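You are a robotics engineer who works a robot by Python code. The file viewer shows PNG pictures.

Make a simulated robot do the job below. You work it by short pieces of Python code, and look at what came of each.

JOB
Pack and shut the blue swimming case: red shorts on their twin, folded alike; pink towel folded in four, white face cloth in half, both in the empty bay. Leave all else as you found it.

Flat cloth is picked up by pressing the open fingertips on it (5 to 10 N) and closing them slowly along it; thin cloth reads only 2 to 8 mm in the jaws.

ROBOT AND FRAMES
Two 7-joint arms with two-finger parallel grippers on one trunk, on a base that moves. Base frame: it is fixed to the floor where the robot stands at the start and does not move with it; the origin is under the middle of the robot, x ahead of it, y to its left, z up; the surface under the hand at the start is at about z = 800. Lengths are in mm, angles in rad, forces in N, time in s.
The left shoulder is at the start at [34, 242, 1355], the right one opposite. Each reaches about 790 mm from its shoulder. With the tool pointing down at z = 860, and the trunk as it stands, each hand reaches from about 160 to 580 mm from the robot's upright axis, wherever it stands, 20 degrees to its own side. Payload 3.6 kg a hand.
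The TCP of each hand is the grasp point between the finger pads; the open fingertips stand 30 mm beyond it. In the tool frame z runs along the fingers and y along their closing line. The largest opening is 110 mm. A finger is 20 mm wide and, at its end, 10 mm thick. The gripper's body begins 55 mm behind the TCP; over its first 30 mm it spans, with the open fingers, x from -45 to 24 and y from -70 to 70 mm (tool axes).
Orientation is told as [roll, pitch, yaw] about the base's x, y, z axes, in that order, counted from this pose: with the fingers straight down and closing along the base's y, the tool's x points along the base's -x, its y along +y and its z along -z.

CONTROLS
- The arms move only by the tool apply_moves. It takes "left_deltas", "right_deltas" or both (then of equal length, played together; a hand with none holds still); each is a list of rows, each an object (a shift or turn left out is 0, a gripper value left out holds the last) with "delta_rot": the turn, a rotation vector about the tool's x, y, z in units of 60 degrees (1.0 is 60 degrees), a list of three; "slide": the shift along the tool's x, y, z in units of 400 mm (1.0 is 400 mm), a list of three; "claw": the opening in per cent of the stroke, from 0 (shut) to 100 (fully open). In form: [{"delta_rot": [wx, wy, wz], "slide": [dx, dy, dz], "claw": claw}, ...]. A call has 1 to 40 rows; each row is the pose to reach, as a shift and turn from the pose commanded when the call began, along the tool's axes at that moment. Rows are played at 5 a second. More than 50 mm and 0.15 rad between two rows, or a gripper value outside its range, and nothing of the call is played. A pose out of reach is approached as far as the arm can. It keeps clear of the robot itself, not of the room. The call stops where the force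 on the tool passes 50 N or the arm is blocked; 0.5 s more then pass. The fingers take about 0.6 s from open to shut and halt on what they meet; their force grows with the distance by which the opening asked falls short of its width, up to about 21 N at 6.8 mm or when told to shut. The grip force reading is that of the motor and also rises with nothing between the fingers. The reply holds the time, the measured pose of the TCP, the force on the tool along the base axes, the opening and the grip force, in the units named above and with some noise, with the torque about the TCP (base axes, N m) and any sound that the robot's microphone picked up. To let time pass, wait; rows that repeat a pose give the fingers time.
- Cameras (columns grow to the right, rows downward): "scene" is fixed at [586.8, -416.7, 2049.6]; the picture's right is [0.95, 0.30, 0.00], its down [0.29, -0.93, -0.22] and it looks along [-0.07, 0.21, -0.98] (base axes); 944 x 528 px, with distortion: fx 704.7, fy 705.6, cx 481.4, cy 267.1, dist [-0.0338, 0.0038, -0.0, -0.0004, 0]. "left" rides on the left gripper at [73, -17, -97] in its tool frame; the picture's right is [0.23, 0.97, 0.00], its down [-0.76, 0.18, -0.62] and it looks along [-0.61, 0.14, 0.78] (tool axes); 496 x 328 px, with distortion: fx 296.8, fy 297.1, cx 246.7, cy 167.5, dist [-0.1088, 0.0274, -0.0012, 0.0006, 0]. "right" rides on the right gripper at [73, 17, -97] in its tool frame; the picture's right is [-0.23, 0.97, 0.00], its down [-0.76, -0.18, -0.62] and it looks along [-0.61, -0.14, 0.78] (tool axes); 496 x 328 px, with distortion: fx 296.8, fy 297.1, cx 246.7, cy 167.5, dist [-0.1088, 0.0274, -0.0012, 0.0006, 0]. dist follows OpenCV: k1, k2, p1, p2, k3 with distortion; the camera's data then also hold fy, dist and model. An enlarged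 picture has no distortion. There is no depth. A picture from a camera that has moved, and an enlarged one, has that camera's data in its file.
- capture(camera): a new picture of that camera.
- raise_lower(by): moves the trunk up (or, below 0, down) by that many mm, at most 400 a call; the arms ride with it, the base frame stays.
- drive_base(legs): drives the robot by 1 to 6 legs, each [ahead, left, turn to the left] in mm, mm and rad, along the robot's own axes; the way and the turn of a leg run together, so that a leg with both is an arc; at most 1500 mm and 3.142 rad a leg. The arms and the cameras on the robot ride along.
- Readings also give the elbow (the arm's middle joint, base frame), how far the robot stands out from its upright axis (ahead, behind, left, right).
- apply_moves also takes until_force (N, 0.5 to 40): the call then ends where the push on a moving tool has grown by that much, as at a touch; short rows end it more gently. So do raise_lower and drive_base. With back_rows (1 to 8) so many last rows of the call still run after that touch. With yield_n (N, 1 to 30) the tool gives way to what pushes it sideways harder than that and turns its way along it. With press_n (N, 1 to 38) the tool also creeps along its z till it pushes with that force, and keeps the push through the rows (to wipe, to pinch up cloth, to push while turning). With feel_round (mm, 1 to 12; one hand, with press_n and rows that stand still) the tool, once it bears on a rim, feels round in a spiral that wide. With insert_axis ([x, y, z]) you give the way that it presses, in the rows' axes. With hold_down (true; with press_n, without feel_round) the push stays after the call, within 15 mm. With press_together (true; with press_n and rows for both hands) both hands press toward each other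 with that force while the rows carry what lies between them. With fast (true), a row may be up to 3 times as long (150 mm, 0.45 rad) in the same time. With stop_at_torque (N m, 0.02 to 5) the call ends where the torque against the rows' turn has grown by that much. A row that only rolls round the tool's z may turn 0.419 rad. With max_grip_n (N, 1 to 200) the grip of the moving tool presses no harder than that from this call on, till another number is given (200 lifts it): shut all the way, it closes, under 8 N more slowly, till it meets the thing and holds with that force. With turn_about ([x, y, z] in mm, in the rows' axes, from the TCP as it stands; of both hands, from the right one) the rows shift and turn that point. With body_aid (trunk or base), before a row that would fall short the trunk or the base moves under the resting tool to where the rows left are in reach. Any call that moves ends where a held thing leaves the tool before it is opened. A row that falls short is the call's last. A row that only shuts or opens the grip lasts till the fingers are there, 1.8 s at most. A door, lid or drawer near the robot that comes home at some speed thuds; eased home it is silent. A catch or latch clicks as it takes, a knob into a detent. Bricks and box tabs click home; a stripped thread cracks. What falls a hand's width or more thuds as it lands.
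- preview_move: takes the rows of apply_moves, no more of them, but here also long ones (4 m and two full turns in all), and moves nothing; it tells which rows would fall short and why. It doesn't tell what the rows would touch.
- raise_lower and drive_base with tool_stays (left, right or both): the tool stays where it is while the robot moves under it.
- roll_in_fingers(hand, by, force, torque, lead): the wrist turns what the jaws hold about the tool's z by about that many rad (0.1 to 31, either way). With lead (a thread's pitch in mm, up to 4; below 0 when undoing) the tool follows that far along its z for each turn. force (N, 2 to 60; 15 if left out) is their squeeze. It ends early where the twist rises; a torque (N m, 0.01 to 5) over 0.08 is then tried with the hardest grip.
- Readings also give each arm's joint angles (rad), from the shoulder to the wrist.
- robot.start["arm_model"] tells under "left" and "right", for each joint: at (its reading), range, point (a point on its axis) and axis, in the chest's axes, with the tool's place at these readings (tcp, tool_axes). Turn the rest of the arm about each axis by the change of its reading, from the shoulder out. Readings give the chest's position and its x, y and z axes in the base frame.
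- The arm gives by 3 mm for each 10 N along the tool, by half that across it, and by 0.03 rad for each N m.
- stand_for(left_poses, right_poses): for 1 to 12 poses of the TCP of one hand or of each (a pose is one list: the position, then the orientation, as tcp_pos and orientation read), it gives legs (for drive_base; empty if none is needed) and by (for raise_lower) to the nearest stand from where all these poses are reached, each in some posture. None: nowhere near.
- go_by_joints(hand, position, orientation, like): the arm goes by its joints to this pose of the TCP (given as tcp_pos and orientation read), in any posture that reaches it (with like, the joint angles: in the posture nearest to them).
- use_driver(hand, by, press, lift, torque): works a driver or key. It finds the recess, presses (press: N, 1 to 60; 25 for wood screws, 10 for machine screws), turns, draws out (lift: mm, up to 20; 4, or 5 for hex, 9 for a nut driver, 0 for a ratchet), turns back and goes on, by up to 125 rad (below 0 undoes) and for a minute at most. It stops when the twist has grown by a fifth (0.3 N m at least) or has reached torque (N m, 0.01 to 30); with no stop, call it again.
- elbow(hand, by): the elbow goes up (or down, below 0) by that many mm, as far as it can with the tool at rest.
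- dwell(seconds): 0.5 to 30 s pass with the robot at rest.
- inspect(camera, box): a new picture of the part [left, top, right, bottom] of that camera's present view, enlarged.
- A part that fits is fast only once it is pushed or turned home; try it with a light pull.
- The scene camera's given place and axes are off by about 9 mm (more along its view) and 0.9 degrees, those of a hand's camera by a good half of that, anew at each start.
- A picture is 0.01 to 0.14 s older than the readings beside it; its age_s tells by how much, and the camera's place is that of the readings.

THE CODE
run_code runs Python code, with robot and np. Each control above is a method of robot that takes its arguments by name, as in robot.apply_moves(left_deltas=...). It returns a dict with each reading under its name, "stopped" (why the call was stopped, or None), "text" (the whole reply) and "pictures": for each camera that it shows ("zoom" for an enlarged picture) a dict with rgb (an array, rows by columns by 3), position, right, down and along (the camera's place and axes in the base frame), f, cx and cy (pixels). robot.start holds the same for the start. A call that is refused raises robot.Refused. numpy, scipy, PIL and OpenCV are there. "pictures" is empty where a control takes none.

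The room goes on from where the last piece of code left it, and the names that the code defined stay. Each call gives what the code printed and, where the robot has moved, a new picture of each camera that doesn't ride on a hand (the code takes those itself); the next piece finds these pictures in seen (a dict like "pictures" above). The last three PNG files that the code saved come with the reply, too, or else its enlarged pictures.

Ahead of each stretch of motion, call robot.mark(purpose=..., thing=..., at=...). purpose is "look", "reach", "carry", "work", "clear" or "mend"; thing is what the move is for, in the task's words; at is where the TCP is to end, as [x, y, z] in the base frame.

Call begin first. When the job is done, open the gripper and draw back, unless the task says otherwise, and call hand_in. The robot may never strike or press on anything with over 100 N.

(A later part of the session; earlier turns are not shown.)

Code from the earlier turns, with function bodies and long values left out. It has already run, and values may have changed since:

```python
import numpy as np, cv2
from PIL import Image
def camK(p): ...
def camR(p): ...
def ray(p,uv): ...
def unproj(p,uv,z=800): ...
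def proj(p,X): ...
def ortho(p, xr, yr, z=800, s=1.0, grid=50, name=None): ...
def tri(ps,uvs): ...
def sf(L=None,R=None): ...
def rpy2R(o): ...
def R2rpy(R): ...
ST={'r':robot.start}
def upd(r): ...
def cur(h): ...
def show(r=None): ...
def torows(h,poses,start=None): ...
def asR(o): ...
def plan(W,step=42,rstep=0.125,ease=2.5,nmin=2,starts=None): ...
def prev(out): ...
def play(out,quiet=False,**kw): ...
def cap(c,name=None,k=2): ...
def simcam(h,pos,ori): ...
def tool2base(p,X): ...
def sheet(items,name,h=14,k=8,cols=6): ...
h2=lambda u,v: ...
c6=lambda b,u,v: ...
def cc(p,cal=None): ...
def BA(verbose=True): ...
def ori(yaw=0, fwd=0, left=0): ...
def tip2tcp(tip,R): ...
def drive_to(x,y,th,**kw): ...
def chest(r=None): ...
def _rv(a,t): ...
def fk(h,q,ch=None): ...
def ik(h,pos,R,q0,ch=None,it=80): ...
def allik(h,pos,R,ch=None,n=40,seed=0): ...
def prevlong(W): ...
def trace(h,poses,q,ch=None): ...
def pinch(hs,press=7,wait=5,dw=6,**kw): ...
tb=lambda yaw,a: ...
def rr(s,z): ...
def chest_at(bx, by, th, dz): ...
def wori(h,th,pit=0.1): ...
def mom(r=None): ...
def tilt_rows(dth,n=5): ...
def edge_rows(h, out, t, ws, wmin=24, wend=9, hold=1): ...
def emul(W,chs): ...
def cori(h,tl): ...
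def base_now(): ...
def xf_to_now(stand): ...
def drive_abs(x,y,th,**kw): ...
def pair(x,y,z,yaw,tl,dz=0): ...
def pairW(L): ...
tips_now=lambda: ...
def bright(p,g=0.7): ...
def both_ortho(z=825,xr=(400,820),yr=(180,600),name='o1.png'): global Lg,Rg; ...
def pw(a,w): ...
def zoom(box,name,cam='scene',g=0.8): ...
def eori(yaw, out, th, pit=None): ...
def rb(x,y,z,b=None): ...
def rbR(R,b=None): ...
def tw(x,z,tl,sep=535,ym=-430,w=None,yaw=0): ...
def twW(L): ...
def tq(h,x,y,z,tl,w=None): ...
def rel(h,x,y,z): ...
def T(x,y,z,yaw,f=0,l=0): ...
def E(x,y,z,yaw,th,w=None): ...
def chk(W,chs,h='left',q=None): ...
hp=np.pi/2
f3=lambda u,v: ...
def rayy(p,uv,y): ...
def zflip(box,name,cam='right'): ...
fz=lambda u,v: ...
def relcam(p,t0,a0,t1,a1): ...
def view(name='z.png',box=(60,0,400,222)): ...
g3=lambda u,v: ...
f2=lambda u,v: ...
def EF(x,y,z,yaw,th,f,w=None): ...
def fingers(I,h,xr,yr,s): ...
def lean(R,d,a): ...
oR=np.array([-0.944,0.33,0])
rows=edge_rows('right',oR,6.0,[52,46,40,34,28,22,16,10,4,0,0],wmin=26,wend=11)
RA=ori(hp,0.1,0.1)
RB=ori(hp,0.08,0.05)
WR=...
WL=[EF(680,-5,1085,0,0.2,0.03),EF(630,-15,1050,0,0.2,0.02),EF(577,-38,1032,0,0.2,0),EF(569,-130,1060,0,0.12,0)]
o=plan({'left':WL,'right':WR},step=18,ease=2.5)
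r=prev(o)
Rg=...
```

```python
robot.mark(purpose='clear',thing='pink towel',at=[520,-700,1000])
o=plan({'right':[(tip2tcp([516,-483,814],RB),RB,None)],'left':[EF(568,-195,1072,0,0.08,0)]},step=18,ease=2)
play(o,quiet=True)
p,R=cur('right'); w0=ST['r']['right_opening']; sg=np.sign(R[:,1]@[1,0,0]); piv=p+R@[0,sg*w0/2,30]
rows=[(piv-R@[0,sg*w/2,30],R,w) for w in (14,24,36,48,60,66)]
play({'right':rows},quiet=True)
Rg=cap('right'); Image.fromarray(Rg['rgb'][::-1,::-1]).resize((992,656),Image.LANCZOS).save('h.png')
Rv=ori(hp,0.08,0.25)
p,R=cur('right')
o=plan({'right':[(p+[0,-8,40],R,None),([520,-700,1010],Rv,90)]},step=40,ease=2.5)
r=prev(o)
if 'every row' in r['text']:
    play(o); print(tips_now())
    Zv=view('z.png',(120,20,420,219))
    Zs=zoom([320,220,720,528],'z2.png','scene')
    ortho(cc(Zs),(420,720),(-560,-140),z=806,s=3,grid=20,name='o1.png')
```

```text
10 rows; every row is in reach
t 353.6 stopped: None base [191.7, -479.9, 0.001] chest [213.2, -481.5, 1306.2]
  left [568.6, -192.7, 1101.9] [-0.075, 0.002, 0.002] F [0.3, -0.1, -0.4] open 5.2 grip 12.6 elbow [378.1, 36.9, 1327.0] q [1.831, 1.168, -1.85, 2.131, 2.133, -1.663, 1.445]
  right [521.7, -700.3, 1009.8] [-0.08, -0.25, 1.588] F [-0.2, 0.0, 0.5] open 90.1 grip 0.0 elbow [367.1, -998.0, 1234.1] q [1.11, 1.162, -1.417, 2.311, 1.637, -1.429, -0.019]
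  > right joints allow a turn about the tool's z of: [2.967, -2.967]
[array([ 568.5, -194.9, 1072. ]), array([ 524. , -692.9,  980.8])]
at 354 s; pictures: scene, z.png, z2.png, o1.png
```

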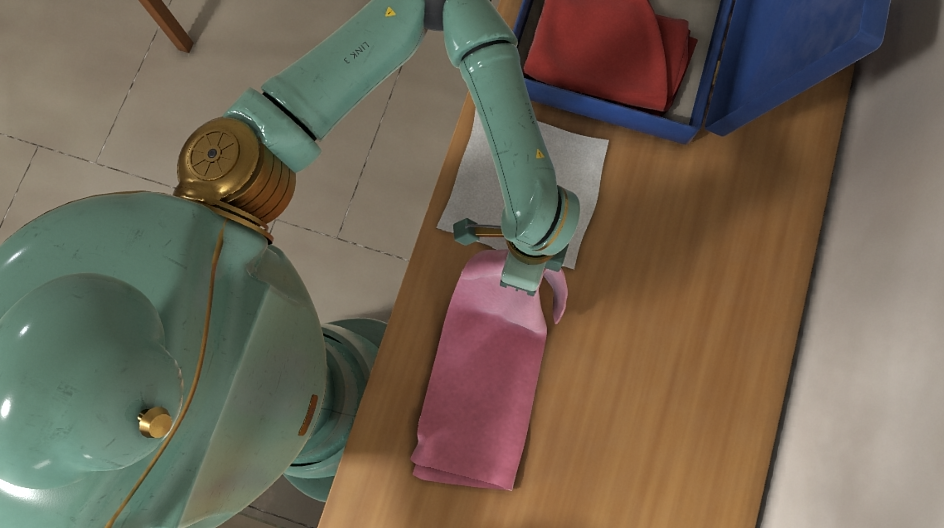

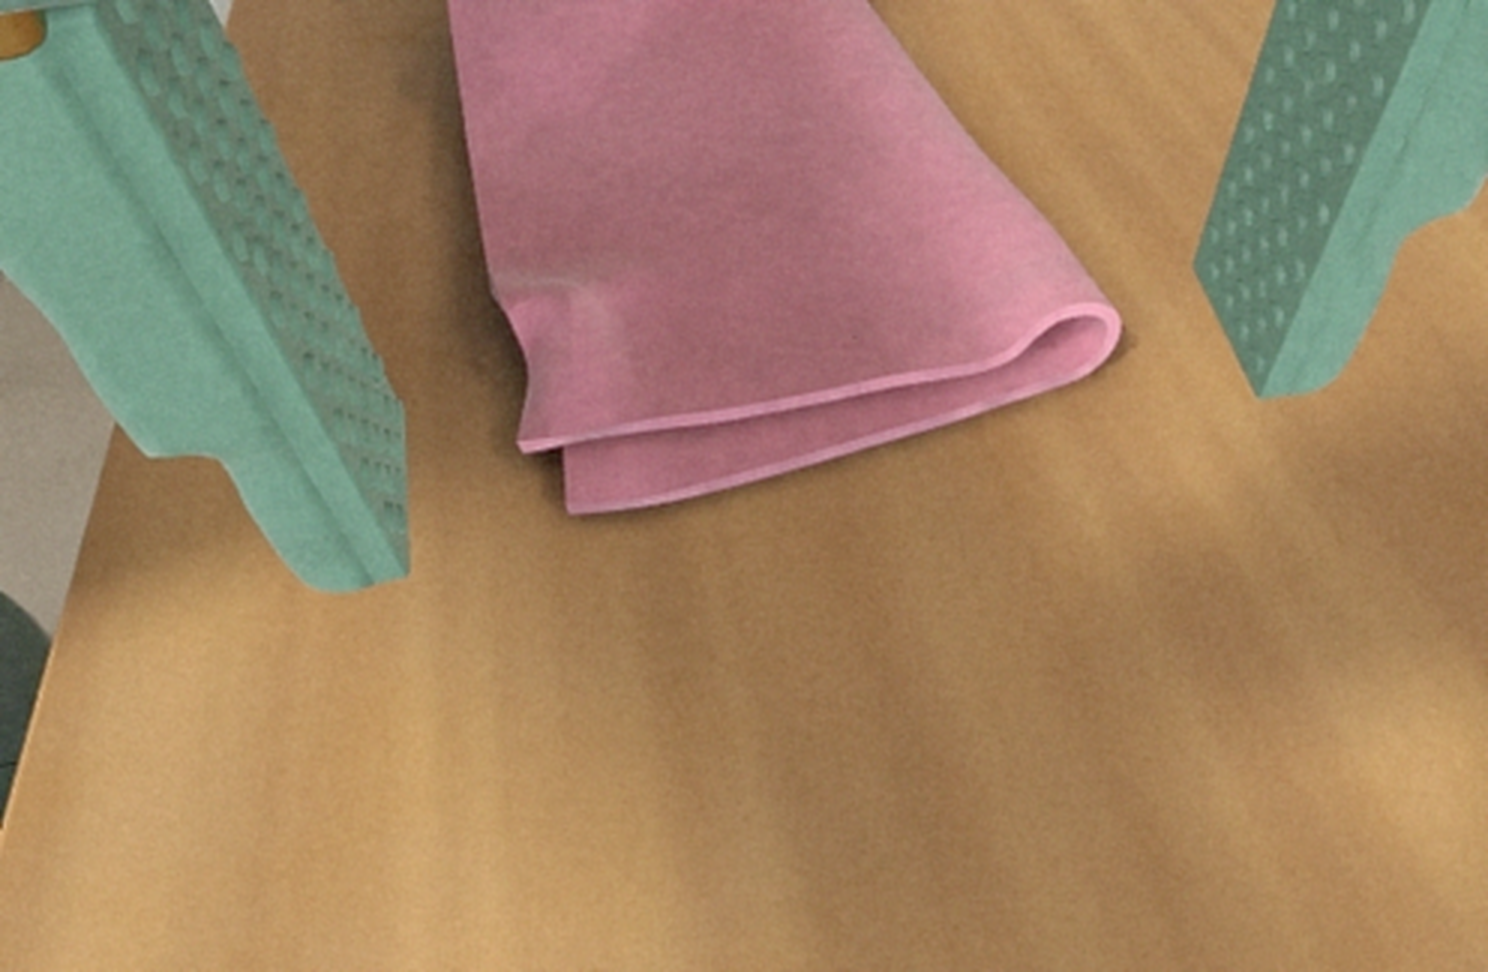

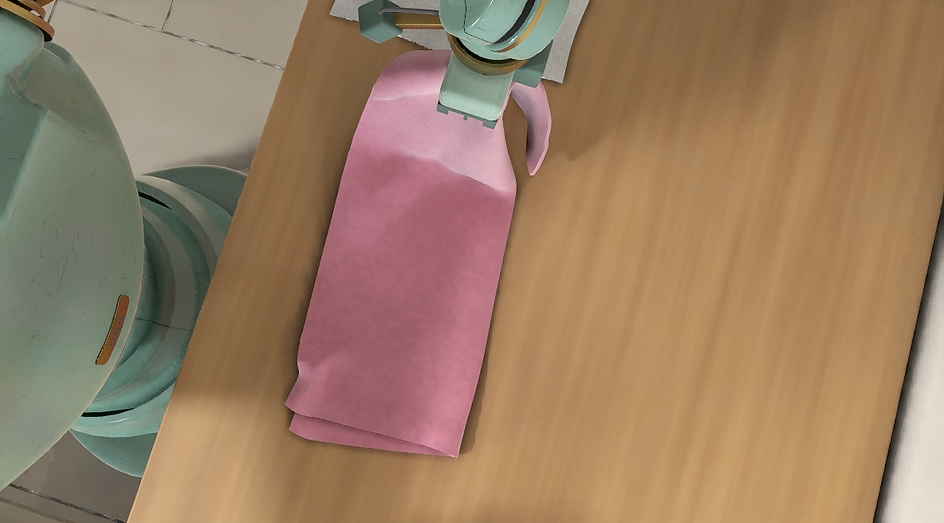

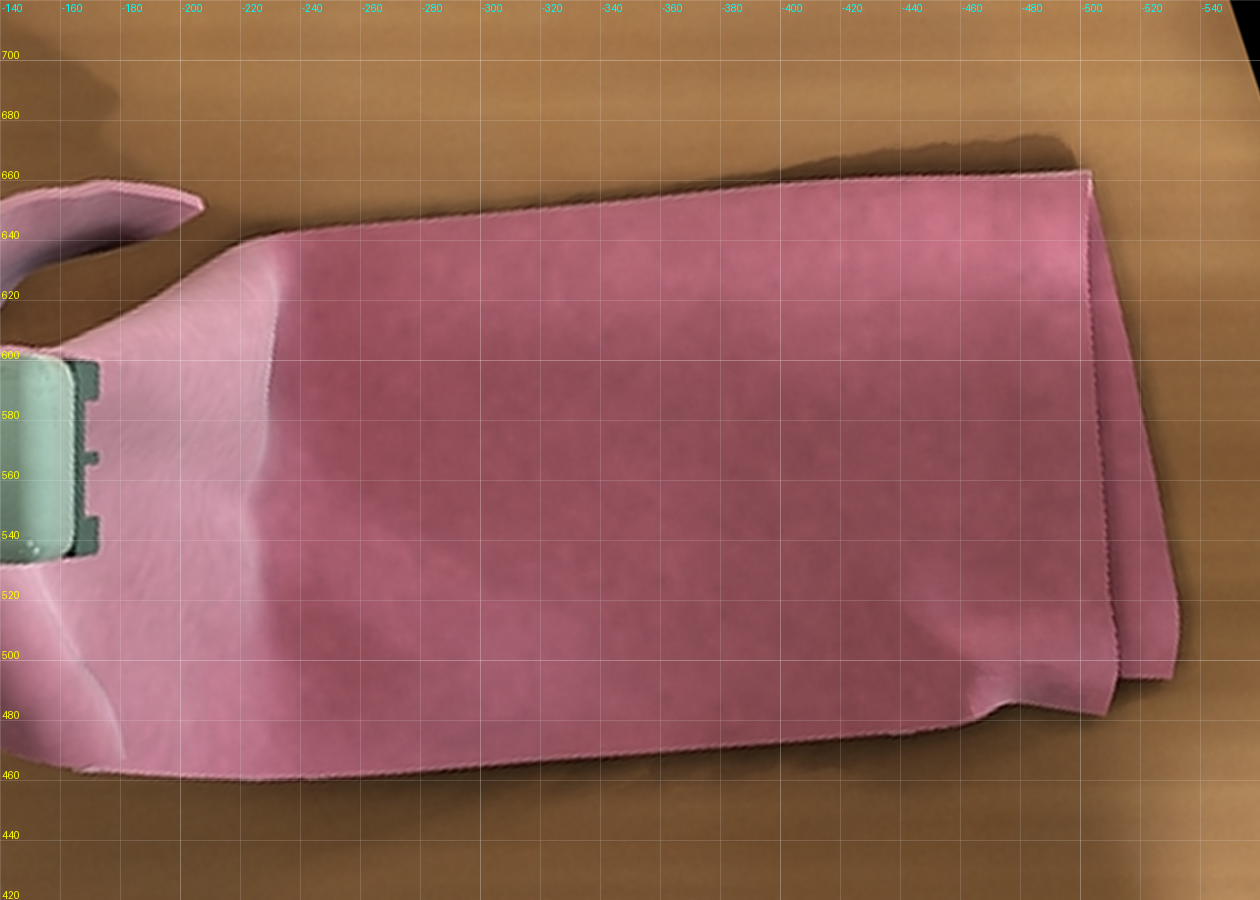

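```python
Zs=zoom([430,220,610,350],'z2.png','scene')
Zv=view('z.png',(150,130,380,282))
Lg=cap('left','h.png',k=3)
```

```text
at 354 s; pictures: z2.png, z.png, h.png
```

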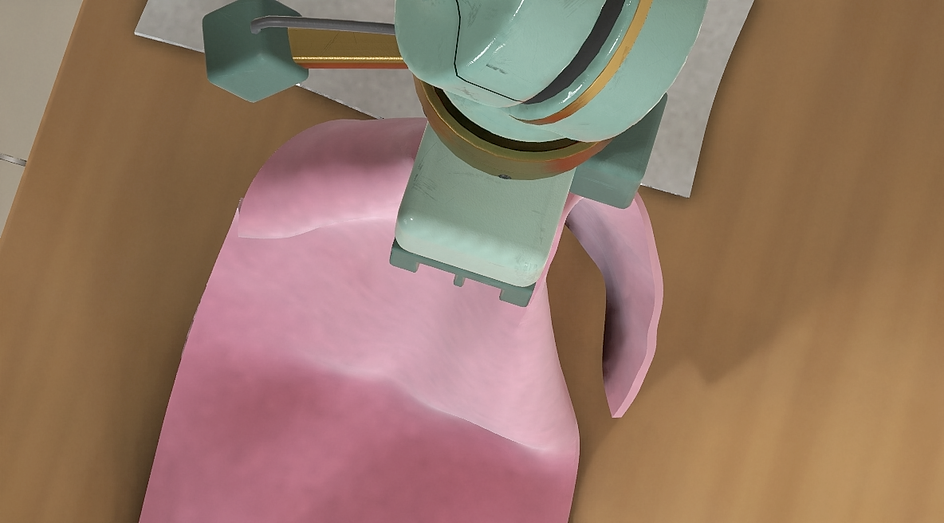

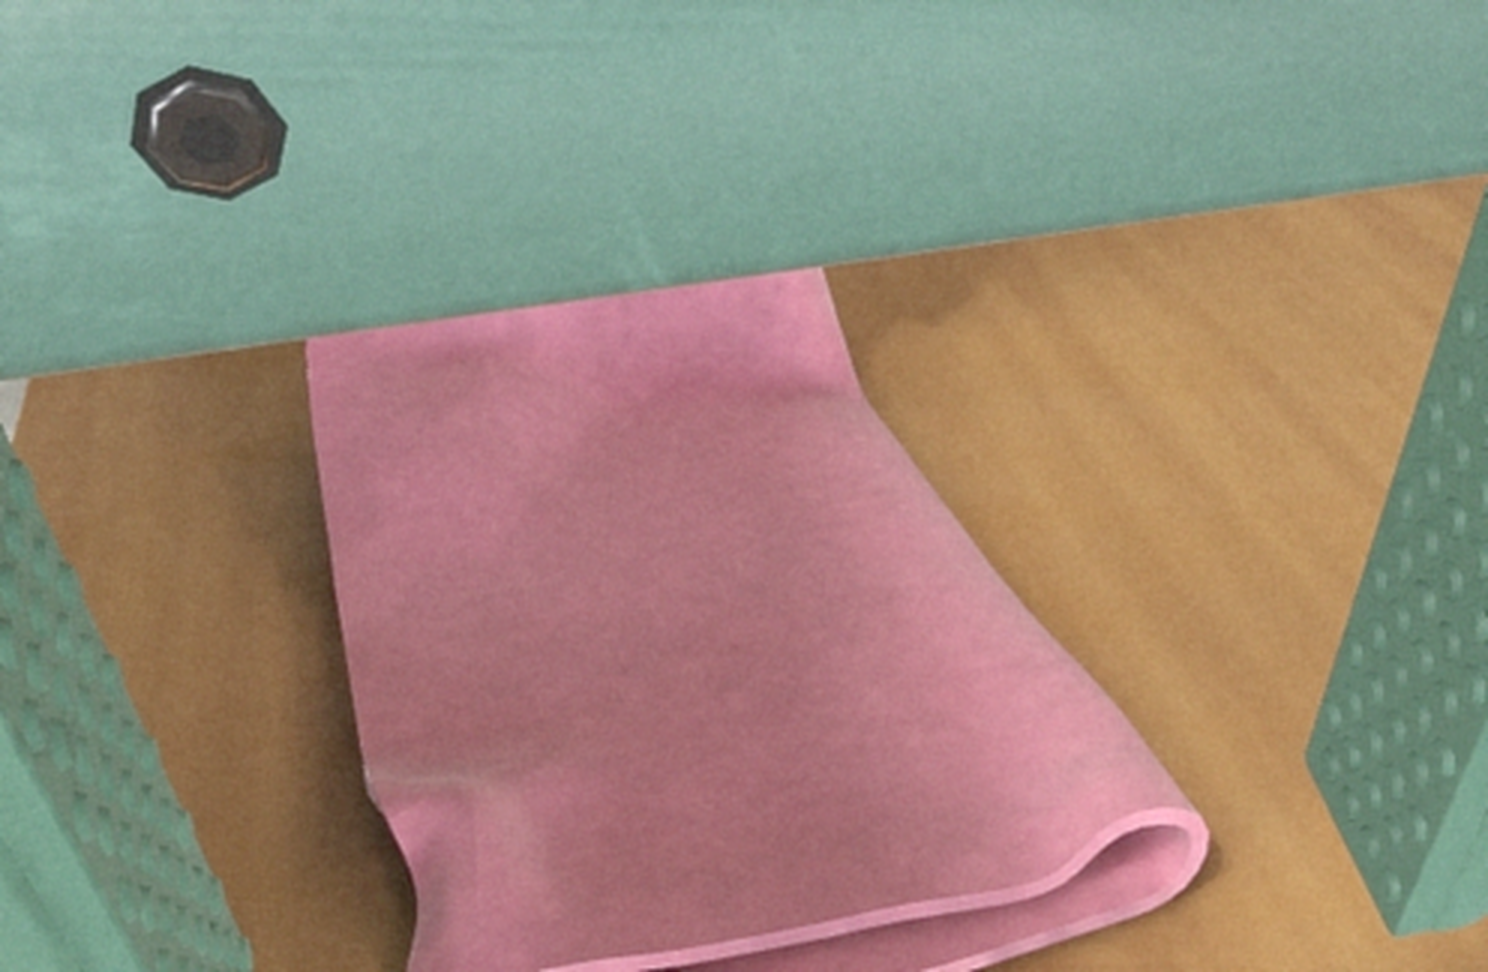

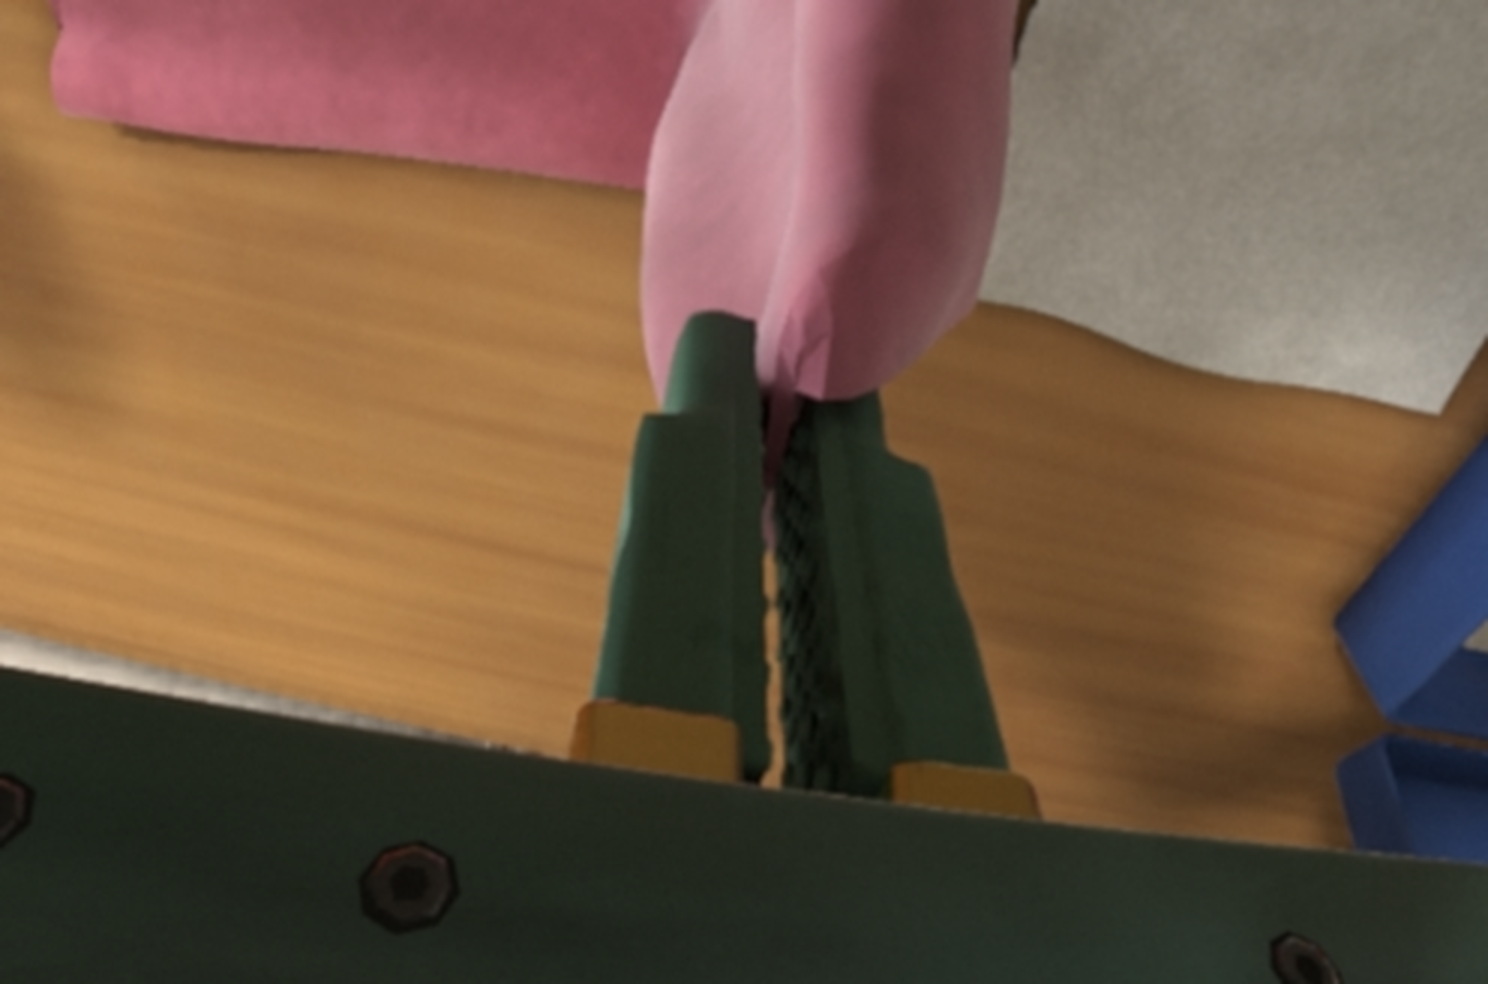

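```python
W=[EF(566,-290,1042,0.03,0,0),EF(566,-385,980,0.06,-0.12,0)]
robot.mark(purpose='work',thing='pink towel',at=W[-1][0].round().tolist())
o=plan({'left':W},step=24,ease=2.5)
r=prev(o)
if 'every row' in r['text']:
    play(o); print(tips_now())
    Zv=view('z.png',(110,40,400,232))
    Zs=zoom([380,260,680,500],'z2.png','scene')
    Lg=cap('left','h.png',k=2)
```

```text
11 rows; every row is in reach
t 356.3 stopped: None base [191.7, -479.9, 0.001] chest [213.2, -481.6, 1306.2]
  left [565.1, -388.8, 1010.0] [0.115, -0.003, 0.059] F [0.5, 0.0, -0.1] open 5.2 grip 13.3 elbow [530.1, -143.0, 1304.0] q [1.667, 0.396, -1.962, 1.932, 1.93, -1.578, 2.072]
  right [522.0, -700.8, 1009.4] [-0.078, -0.257, 1.586] F [-0.3, 0.0, 0.1] open 90.1 grip 0.1 elbow [366.0, -998.1, 1234.0] q [1.107, 1.166, -1.415, 2.307, 1.642, -1.419, -0.033]
  > left joints allow a turn about the tool's z of: [5.585, -1.047]
[array([ 565. , -385.4,  980.2]), array([ 524.2, -693.2,  980.5])]
at 357 s; pictures: scene, z.png, z2.png, h.png
```

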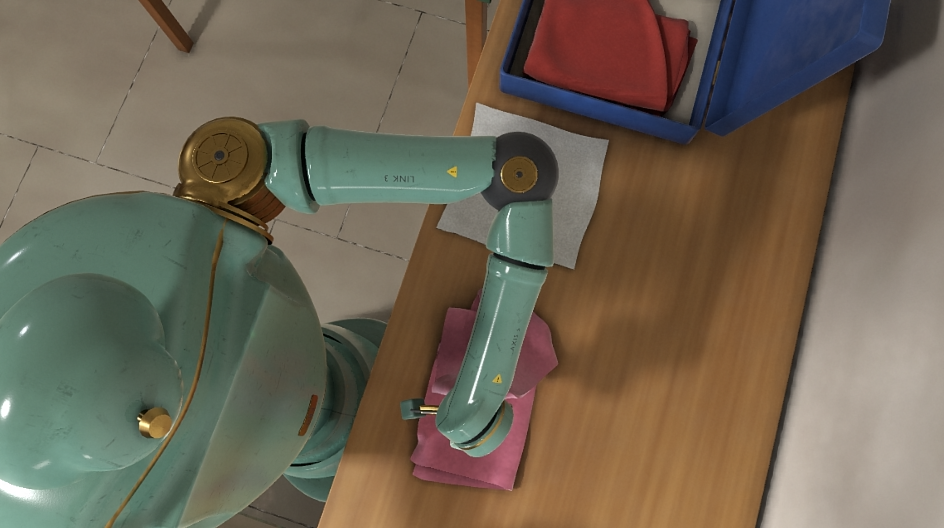

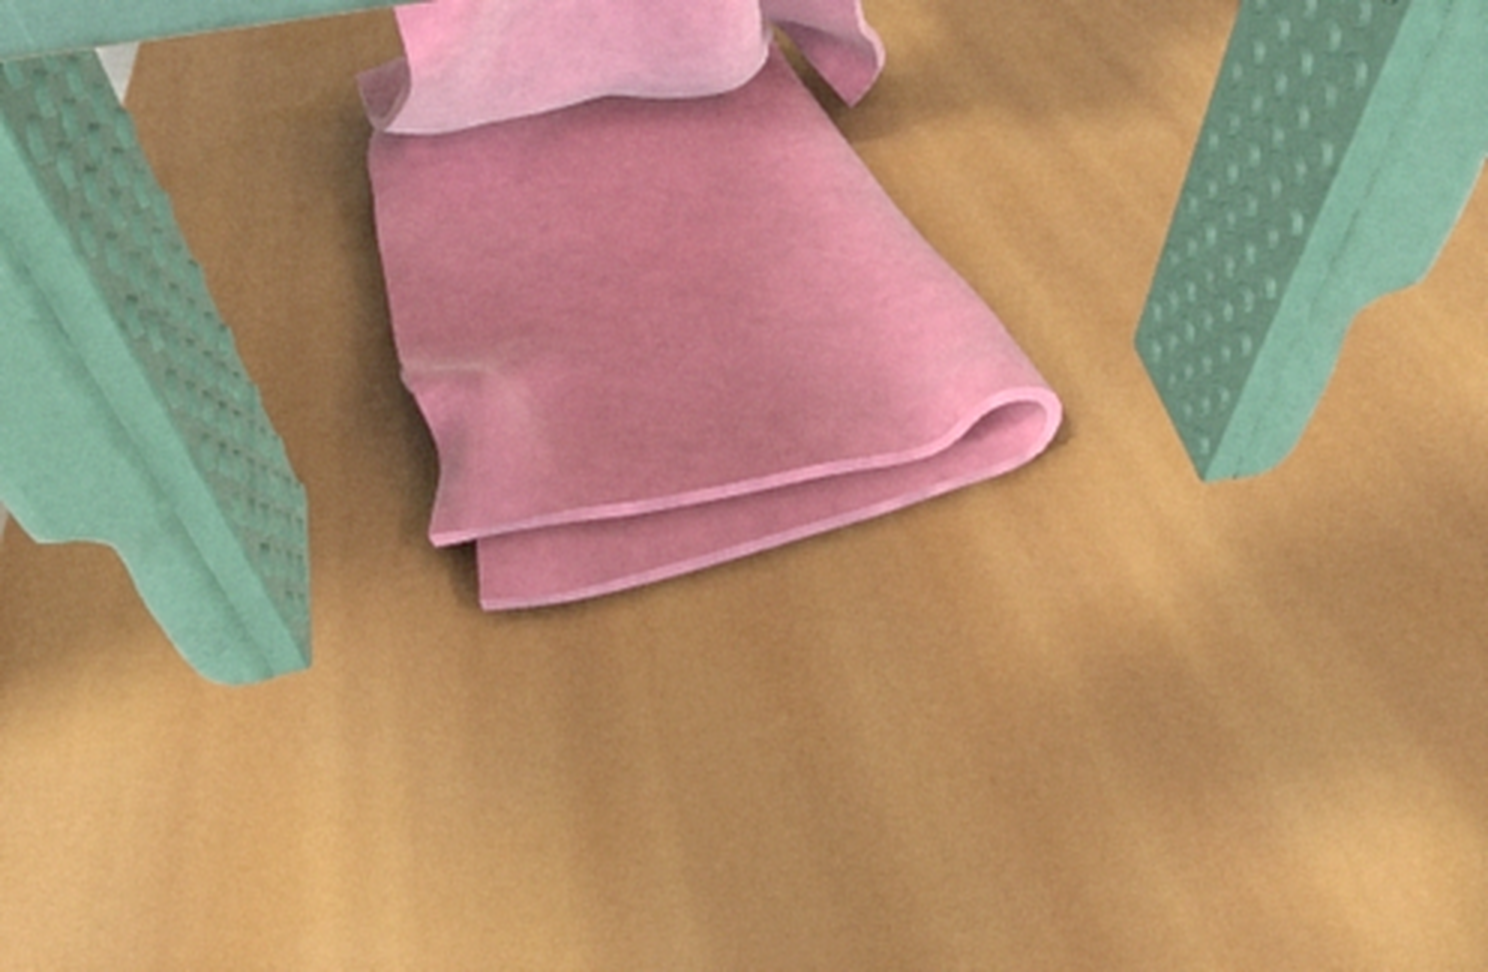

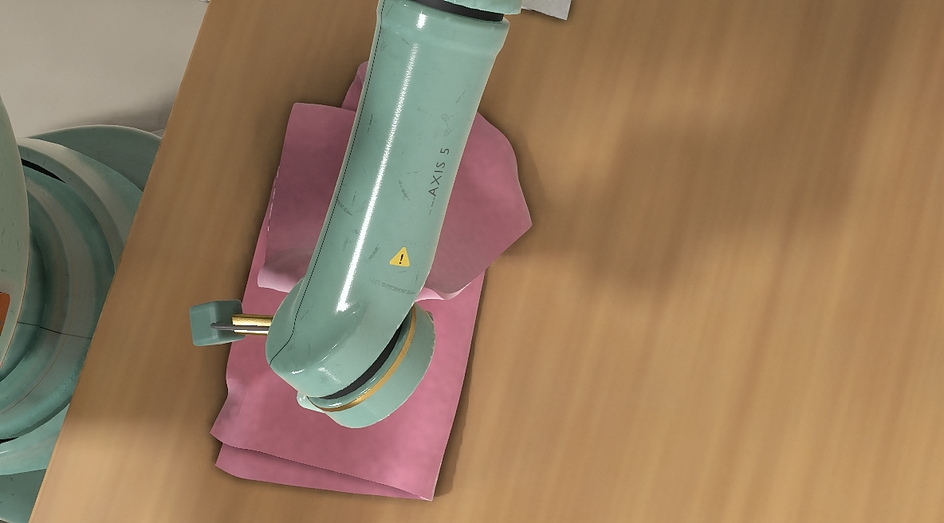

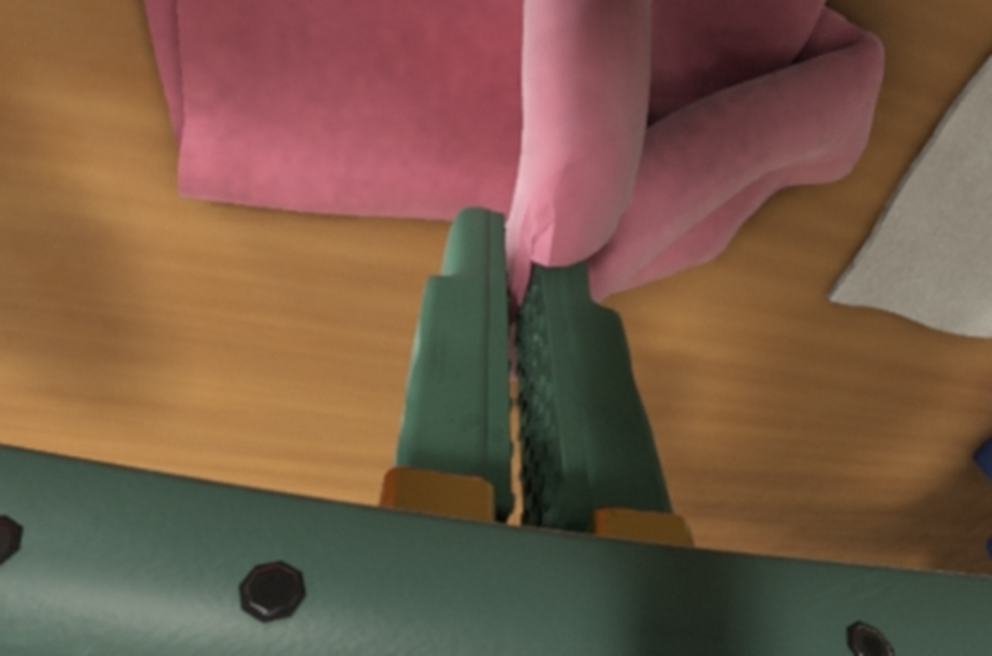

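```python
W=[EF(570,-450,915,0.07,-0.25,0),EF(573,-482,860,0.07,-0.33,0),EF(573,-484,828,0.07,-0.38,0)]
robot.mark(purpose='work',thing='pink towel',at=W[-1][0].round().tolist())
o=plan({'left':W},step=20,ease=2.5)
r=prev(o)
if 'every row' in r['text']:
    play(o); print(tips_now())
    Zv=view('z.png',(110,40,400,232))
    Zs=zoom([380,260,680,500],'z2.png','scene')
    Lg=cap('left','h.png',k=2)
```

```text
12 rows; every row is in reach
t 359.6 stopped: None base [191.7, -479.9, 0.001] chest [212.7, -481.6, 1307.5]
  left [573.3, -494.2, 854.7] [0.384, 0.002, 0.07] F [0.4, 0.2, 0.1] open 5.2 grip 12.5 elbow [505.0, -329.9, 1183.1] q [1.255, -0.213, -2.082, 1.044, 1.908, -1.691, 1.986]
  right [522.0, -700.9, 1009.4] [-0.078, -0.257, 1.586] F [-0.3, 0.2, 0.0] open 90.1 grip 0.0 elbow [365.0, -997.9, 1235.0] q [1.103, 1.166, -1.417, 2.304, 1.639, -1.415, -0.035]
  > left joints allow a turn about the tool's z of: [5.061, -1.222]
[array([ 572.5, -483. ,  826.9]), array([ 524.2, -693.3,  980.5])]
at 360 s; pictures: scene, z.png, z2.png, h.png
```

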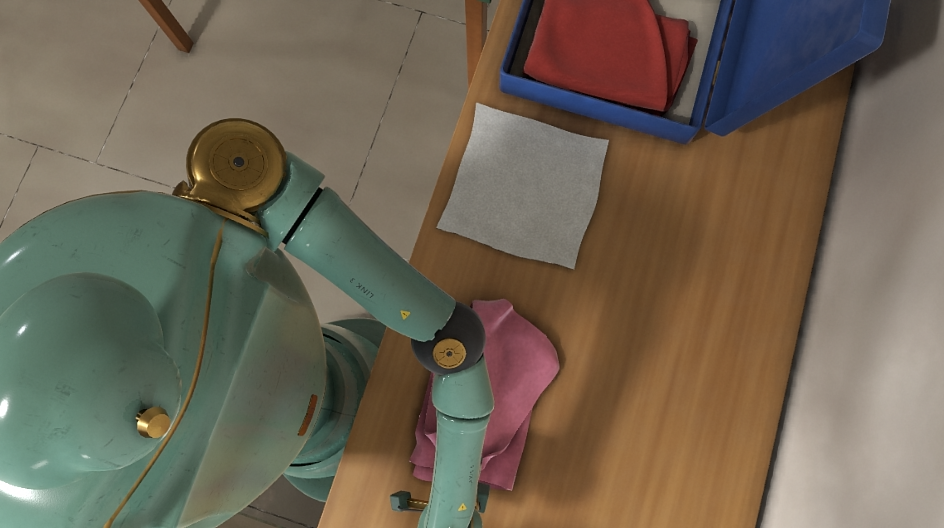

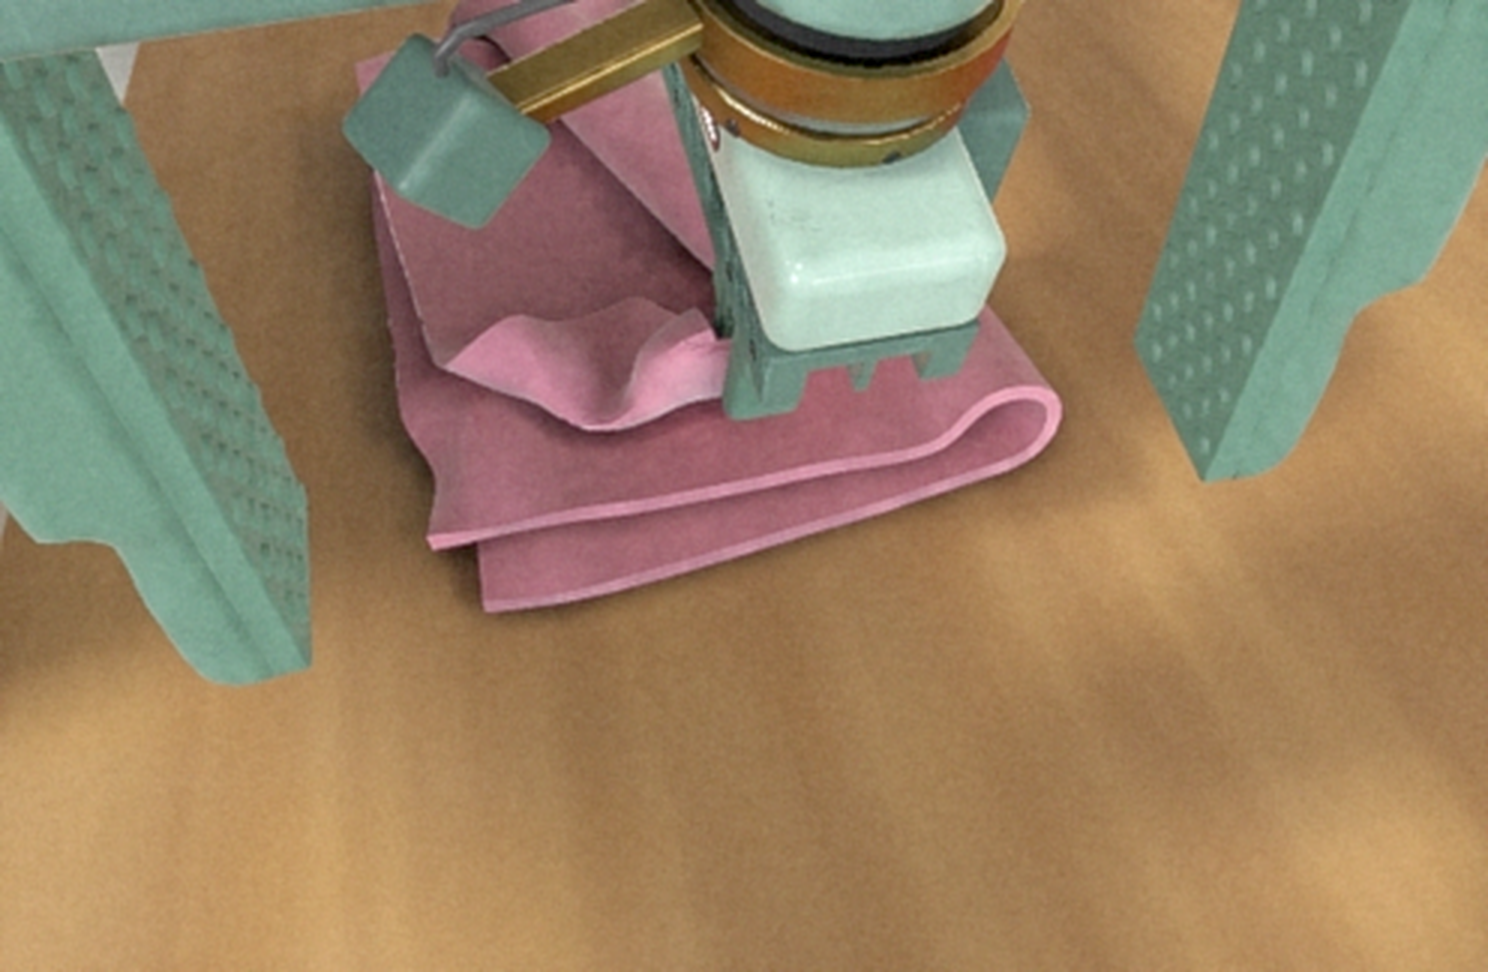

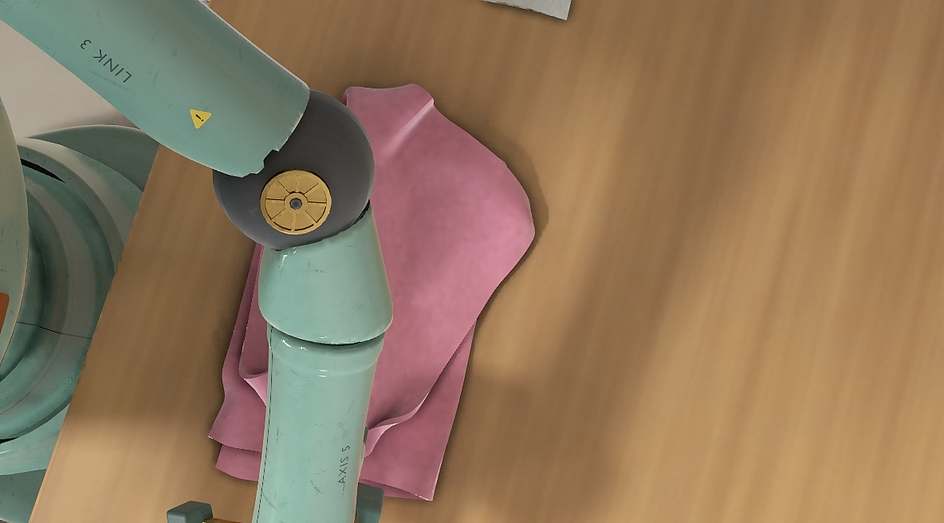

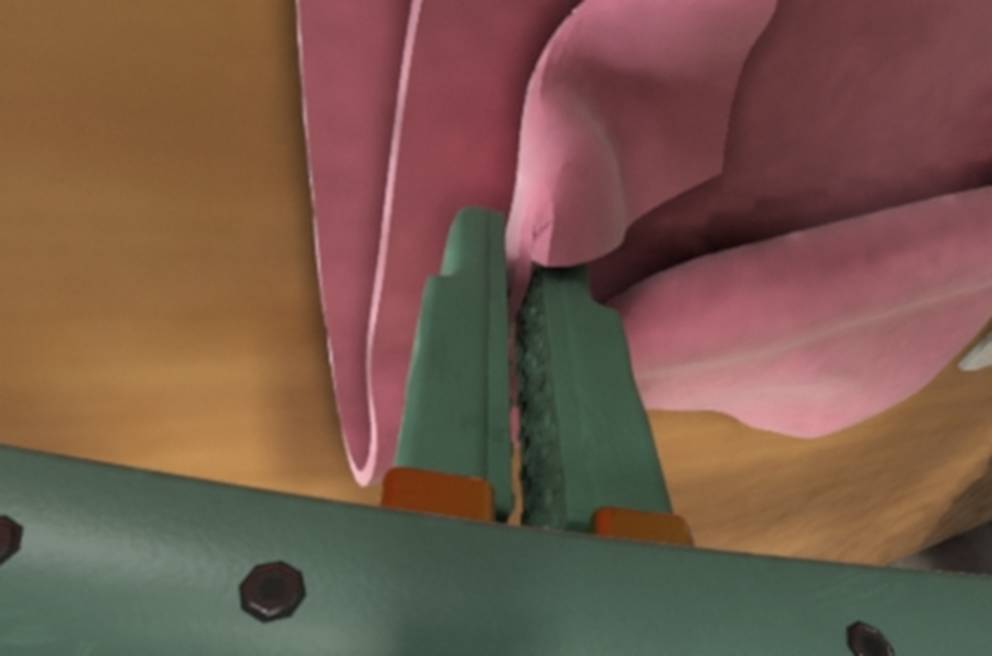

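```python
robot.mark(purpose='clear',thing='pink towel',at=[660,-300,1000])
rows=[EF(573,-485,829,0.07,-0.36,0,14),EF(573,-487,831,0.07,-0.33,0,28),EF(573,-492,833,0.07,-0.28,0,36),EF(573,-505,834,0.07,-0.2,0,36),EF(573,-522,835,0.07,-0.12,0,36),EF(573,-540,837,0.07,-0.05,0,36),EF(573,-552,845,0.07,0,0,36),EF(573,-555,865,0.07,0,0,36)]
r=prev({'left':rows})
if 'every row' in r['text']:
    play({'left':rows},quiet=True)
    o=plan({'left':[EF(590,-500,930,0.0,0,0,45),EF(690,-280,960,-0.3,0,0.05,56)]},step=42,ease=2.5)
    r=prev(o)
    if 'every row' in r['text']:
        play(o); print(tips_now())
        Zv=view('z.png',(110,40,400,232))
        Zs=zoom([380,260,680,500],'z2.png','scene')
        Lg=cap('left','h.png',k=2)
```

```text
8 rows; every row is in reach
10 rows; every row is in reach
t 364.7 stopped: None base [191.7, -479.9, 0.001] chest [213.0, -481.6, 1307.4]
  left [687.8, -278.6, 989.0] [0.01, -0.049, -0.294] F [0.4, -0.3, 0.3] open 55.9 grip 0.1 elbow [492.0, -72.0, 1262.0] q [1.484, 0.654, -1.761, 1.573, 1.843, -1.496, 1.096]
  right [522.0, -700.8, 1009.4] [-0.078, -0.257, 1.586] F [0.0, 0.2, 0.3] open 90.1 grip 0.1 elbow [365.0, -997.9, 1235.0] q [1.103, 1.166, -1.417, 2.304, 1.639, -1.415, -0.035]
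  > left joints allow a turn about the tool's z of: [4.189, -1.92]
[array([ 689.3, -278.7,  959. ]), array([ 524.2, -693.2,  980.5])]
at 365 s; pictures: scene, z.png, z2.png, h.png
```

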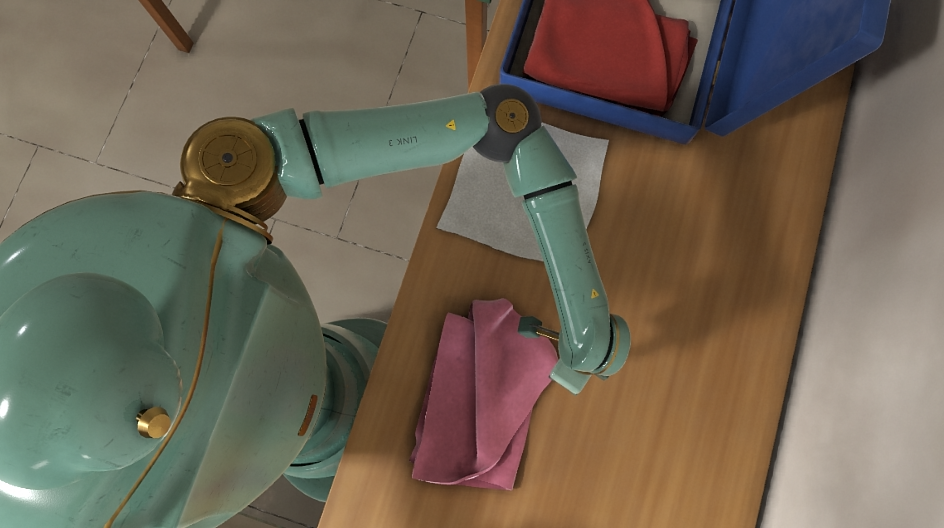

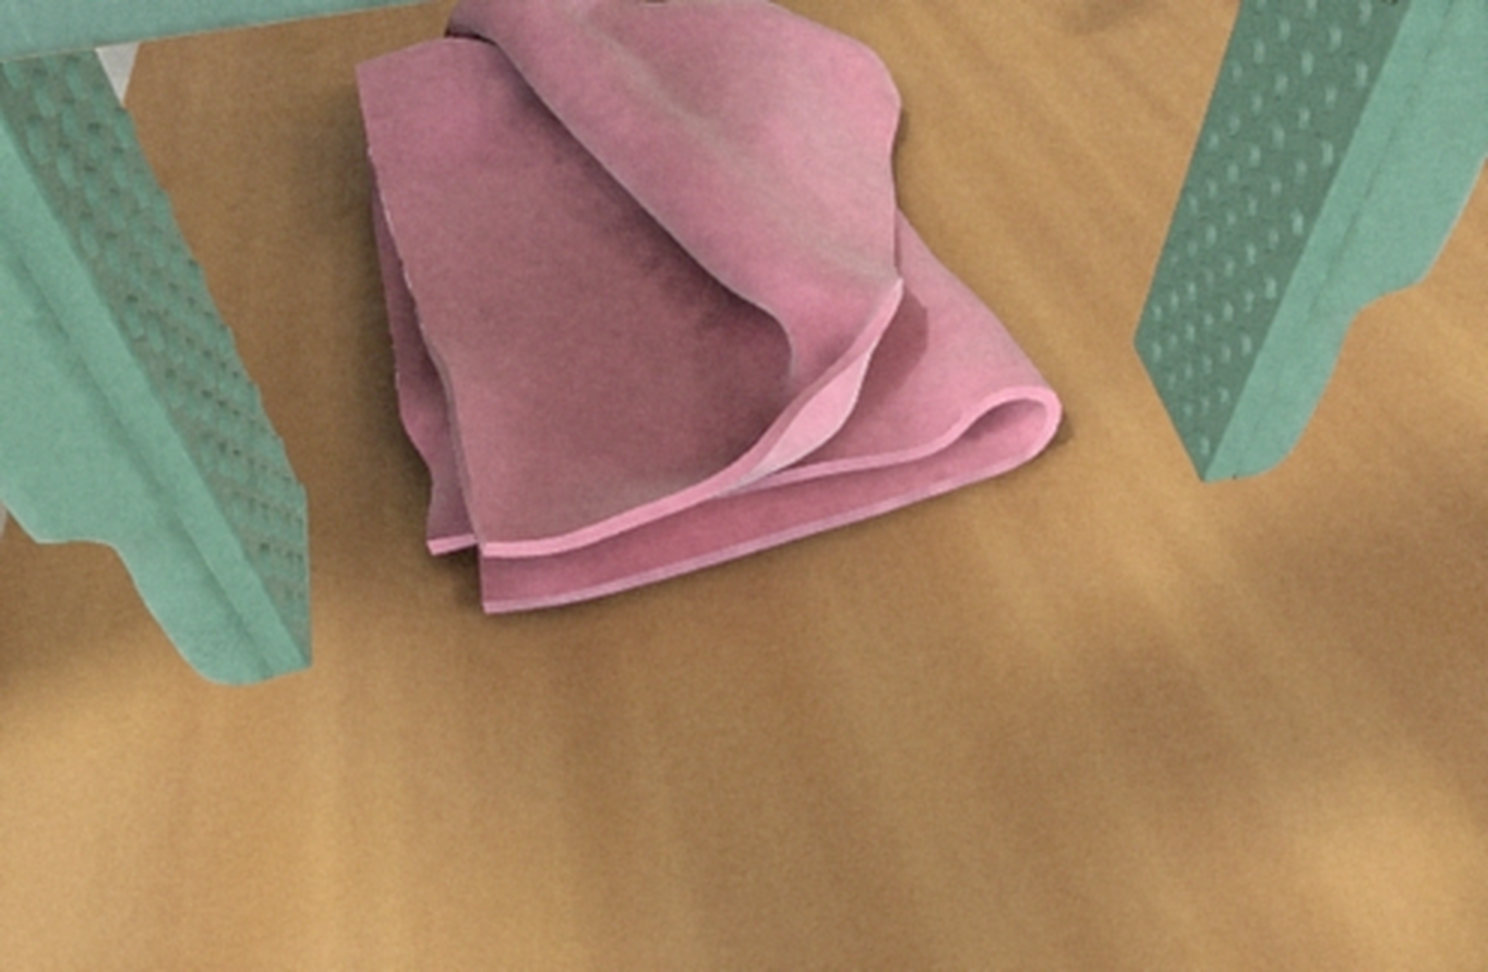

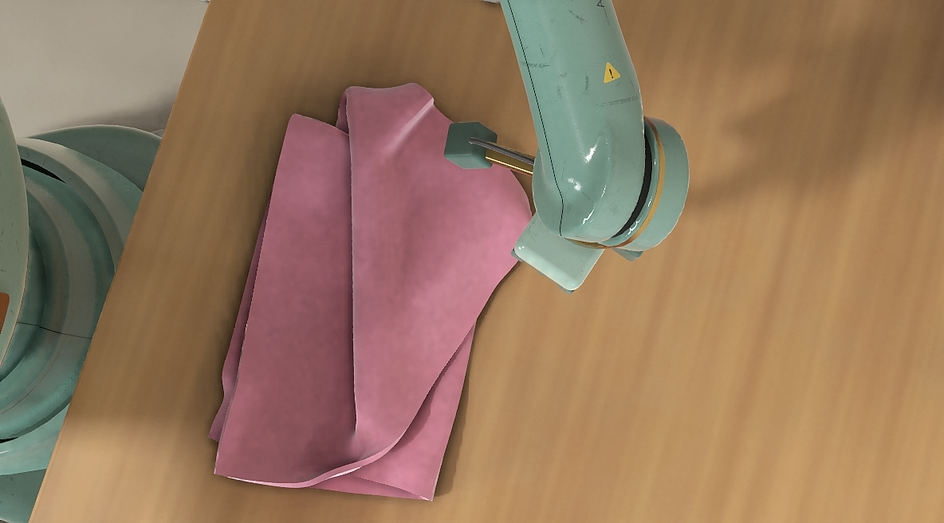

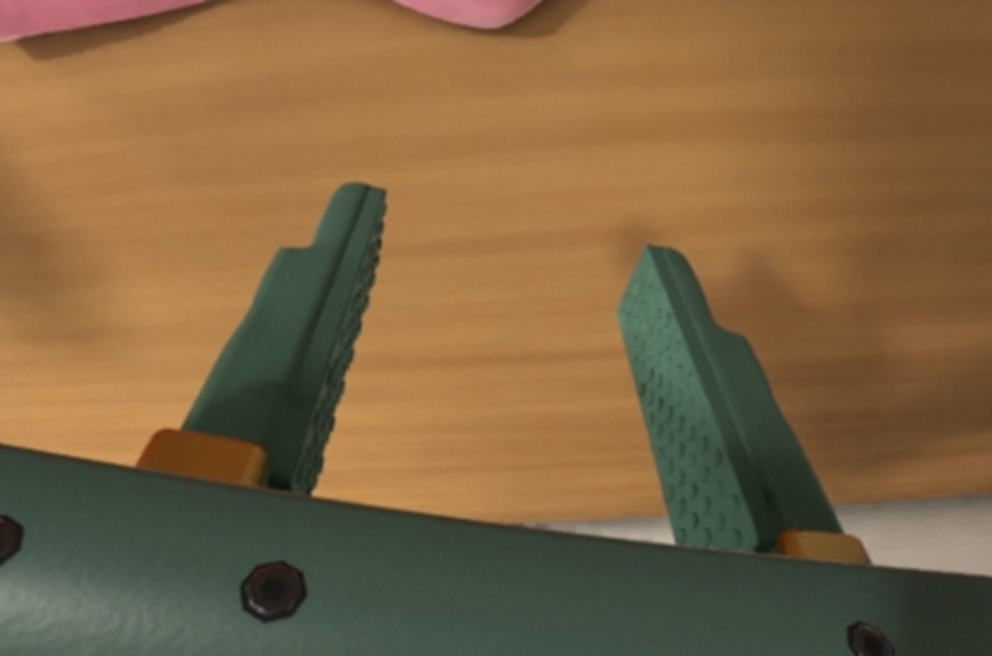

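```python
print(unproj(cc(Zs),[(435,105),(500,160),(525,192),(535,237),(497,287),(475,325)],815).round().tolist())
Zs2=zoom([400,280,620,500],'z2.png','scene')
ortho(cc(Zs2),(430,730),(-560,-140),z=812,s=3,grid=20,name='o1.png')
Zv2=view('z.png',(170,175,270,241))
```

```text
[[572.0, -206.0, 815.0], [636.0, -233.0, 815.0], [663.0, -251.0, 815.0], [681.0, -284.0, 815.0], [664.0, -331.0, 815.0], [656.0, -365.0, 815.0]]
at 365 s; pictures: z2.png, o1.png, z.png
```

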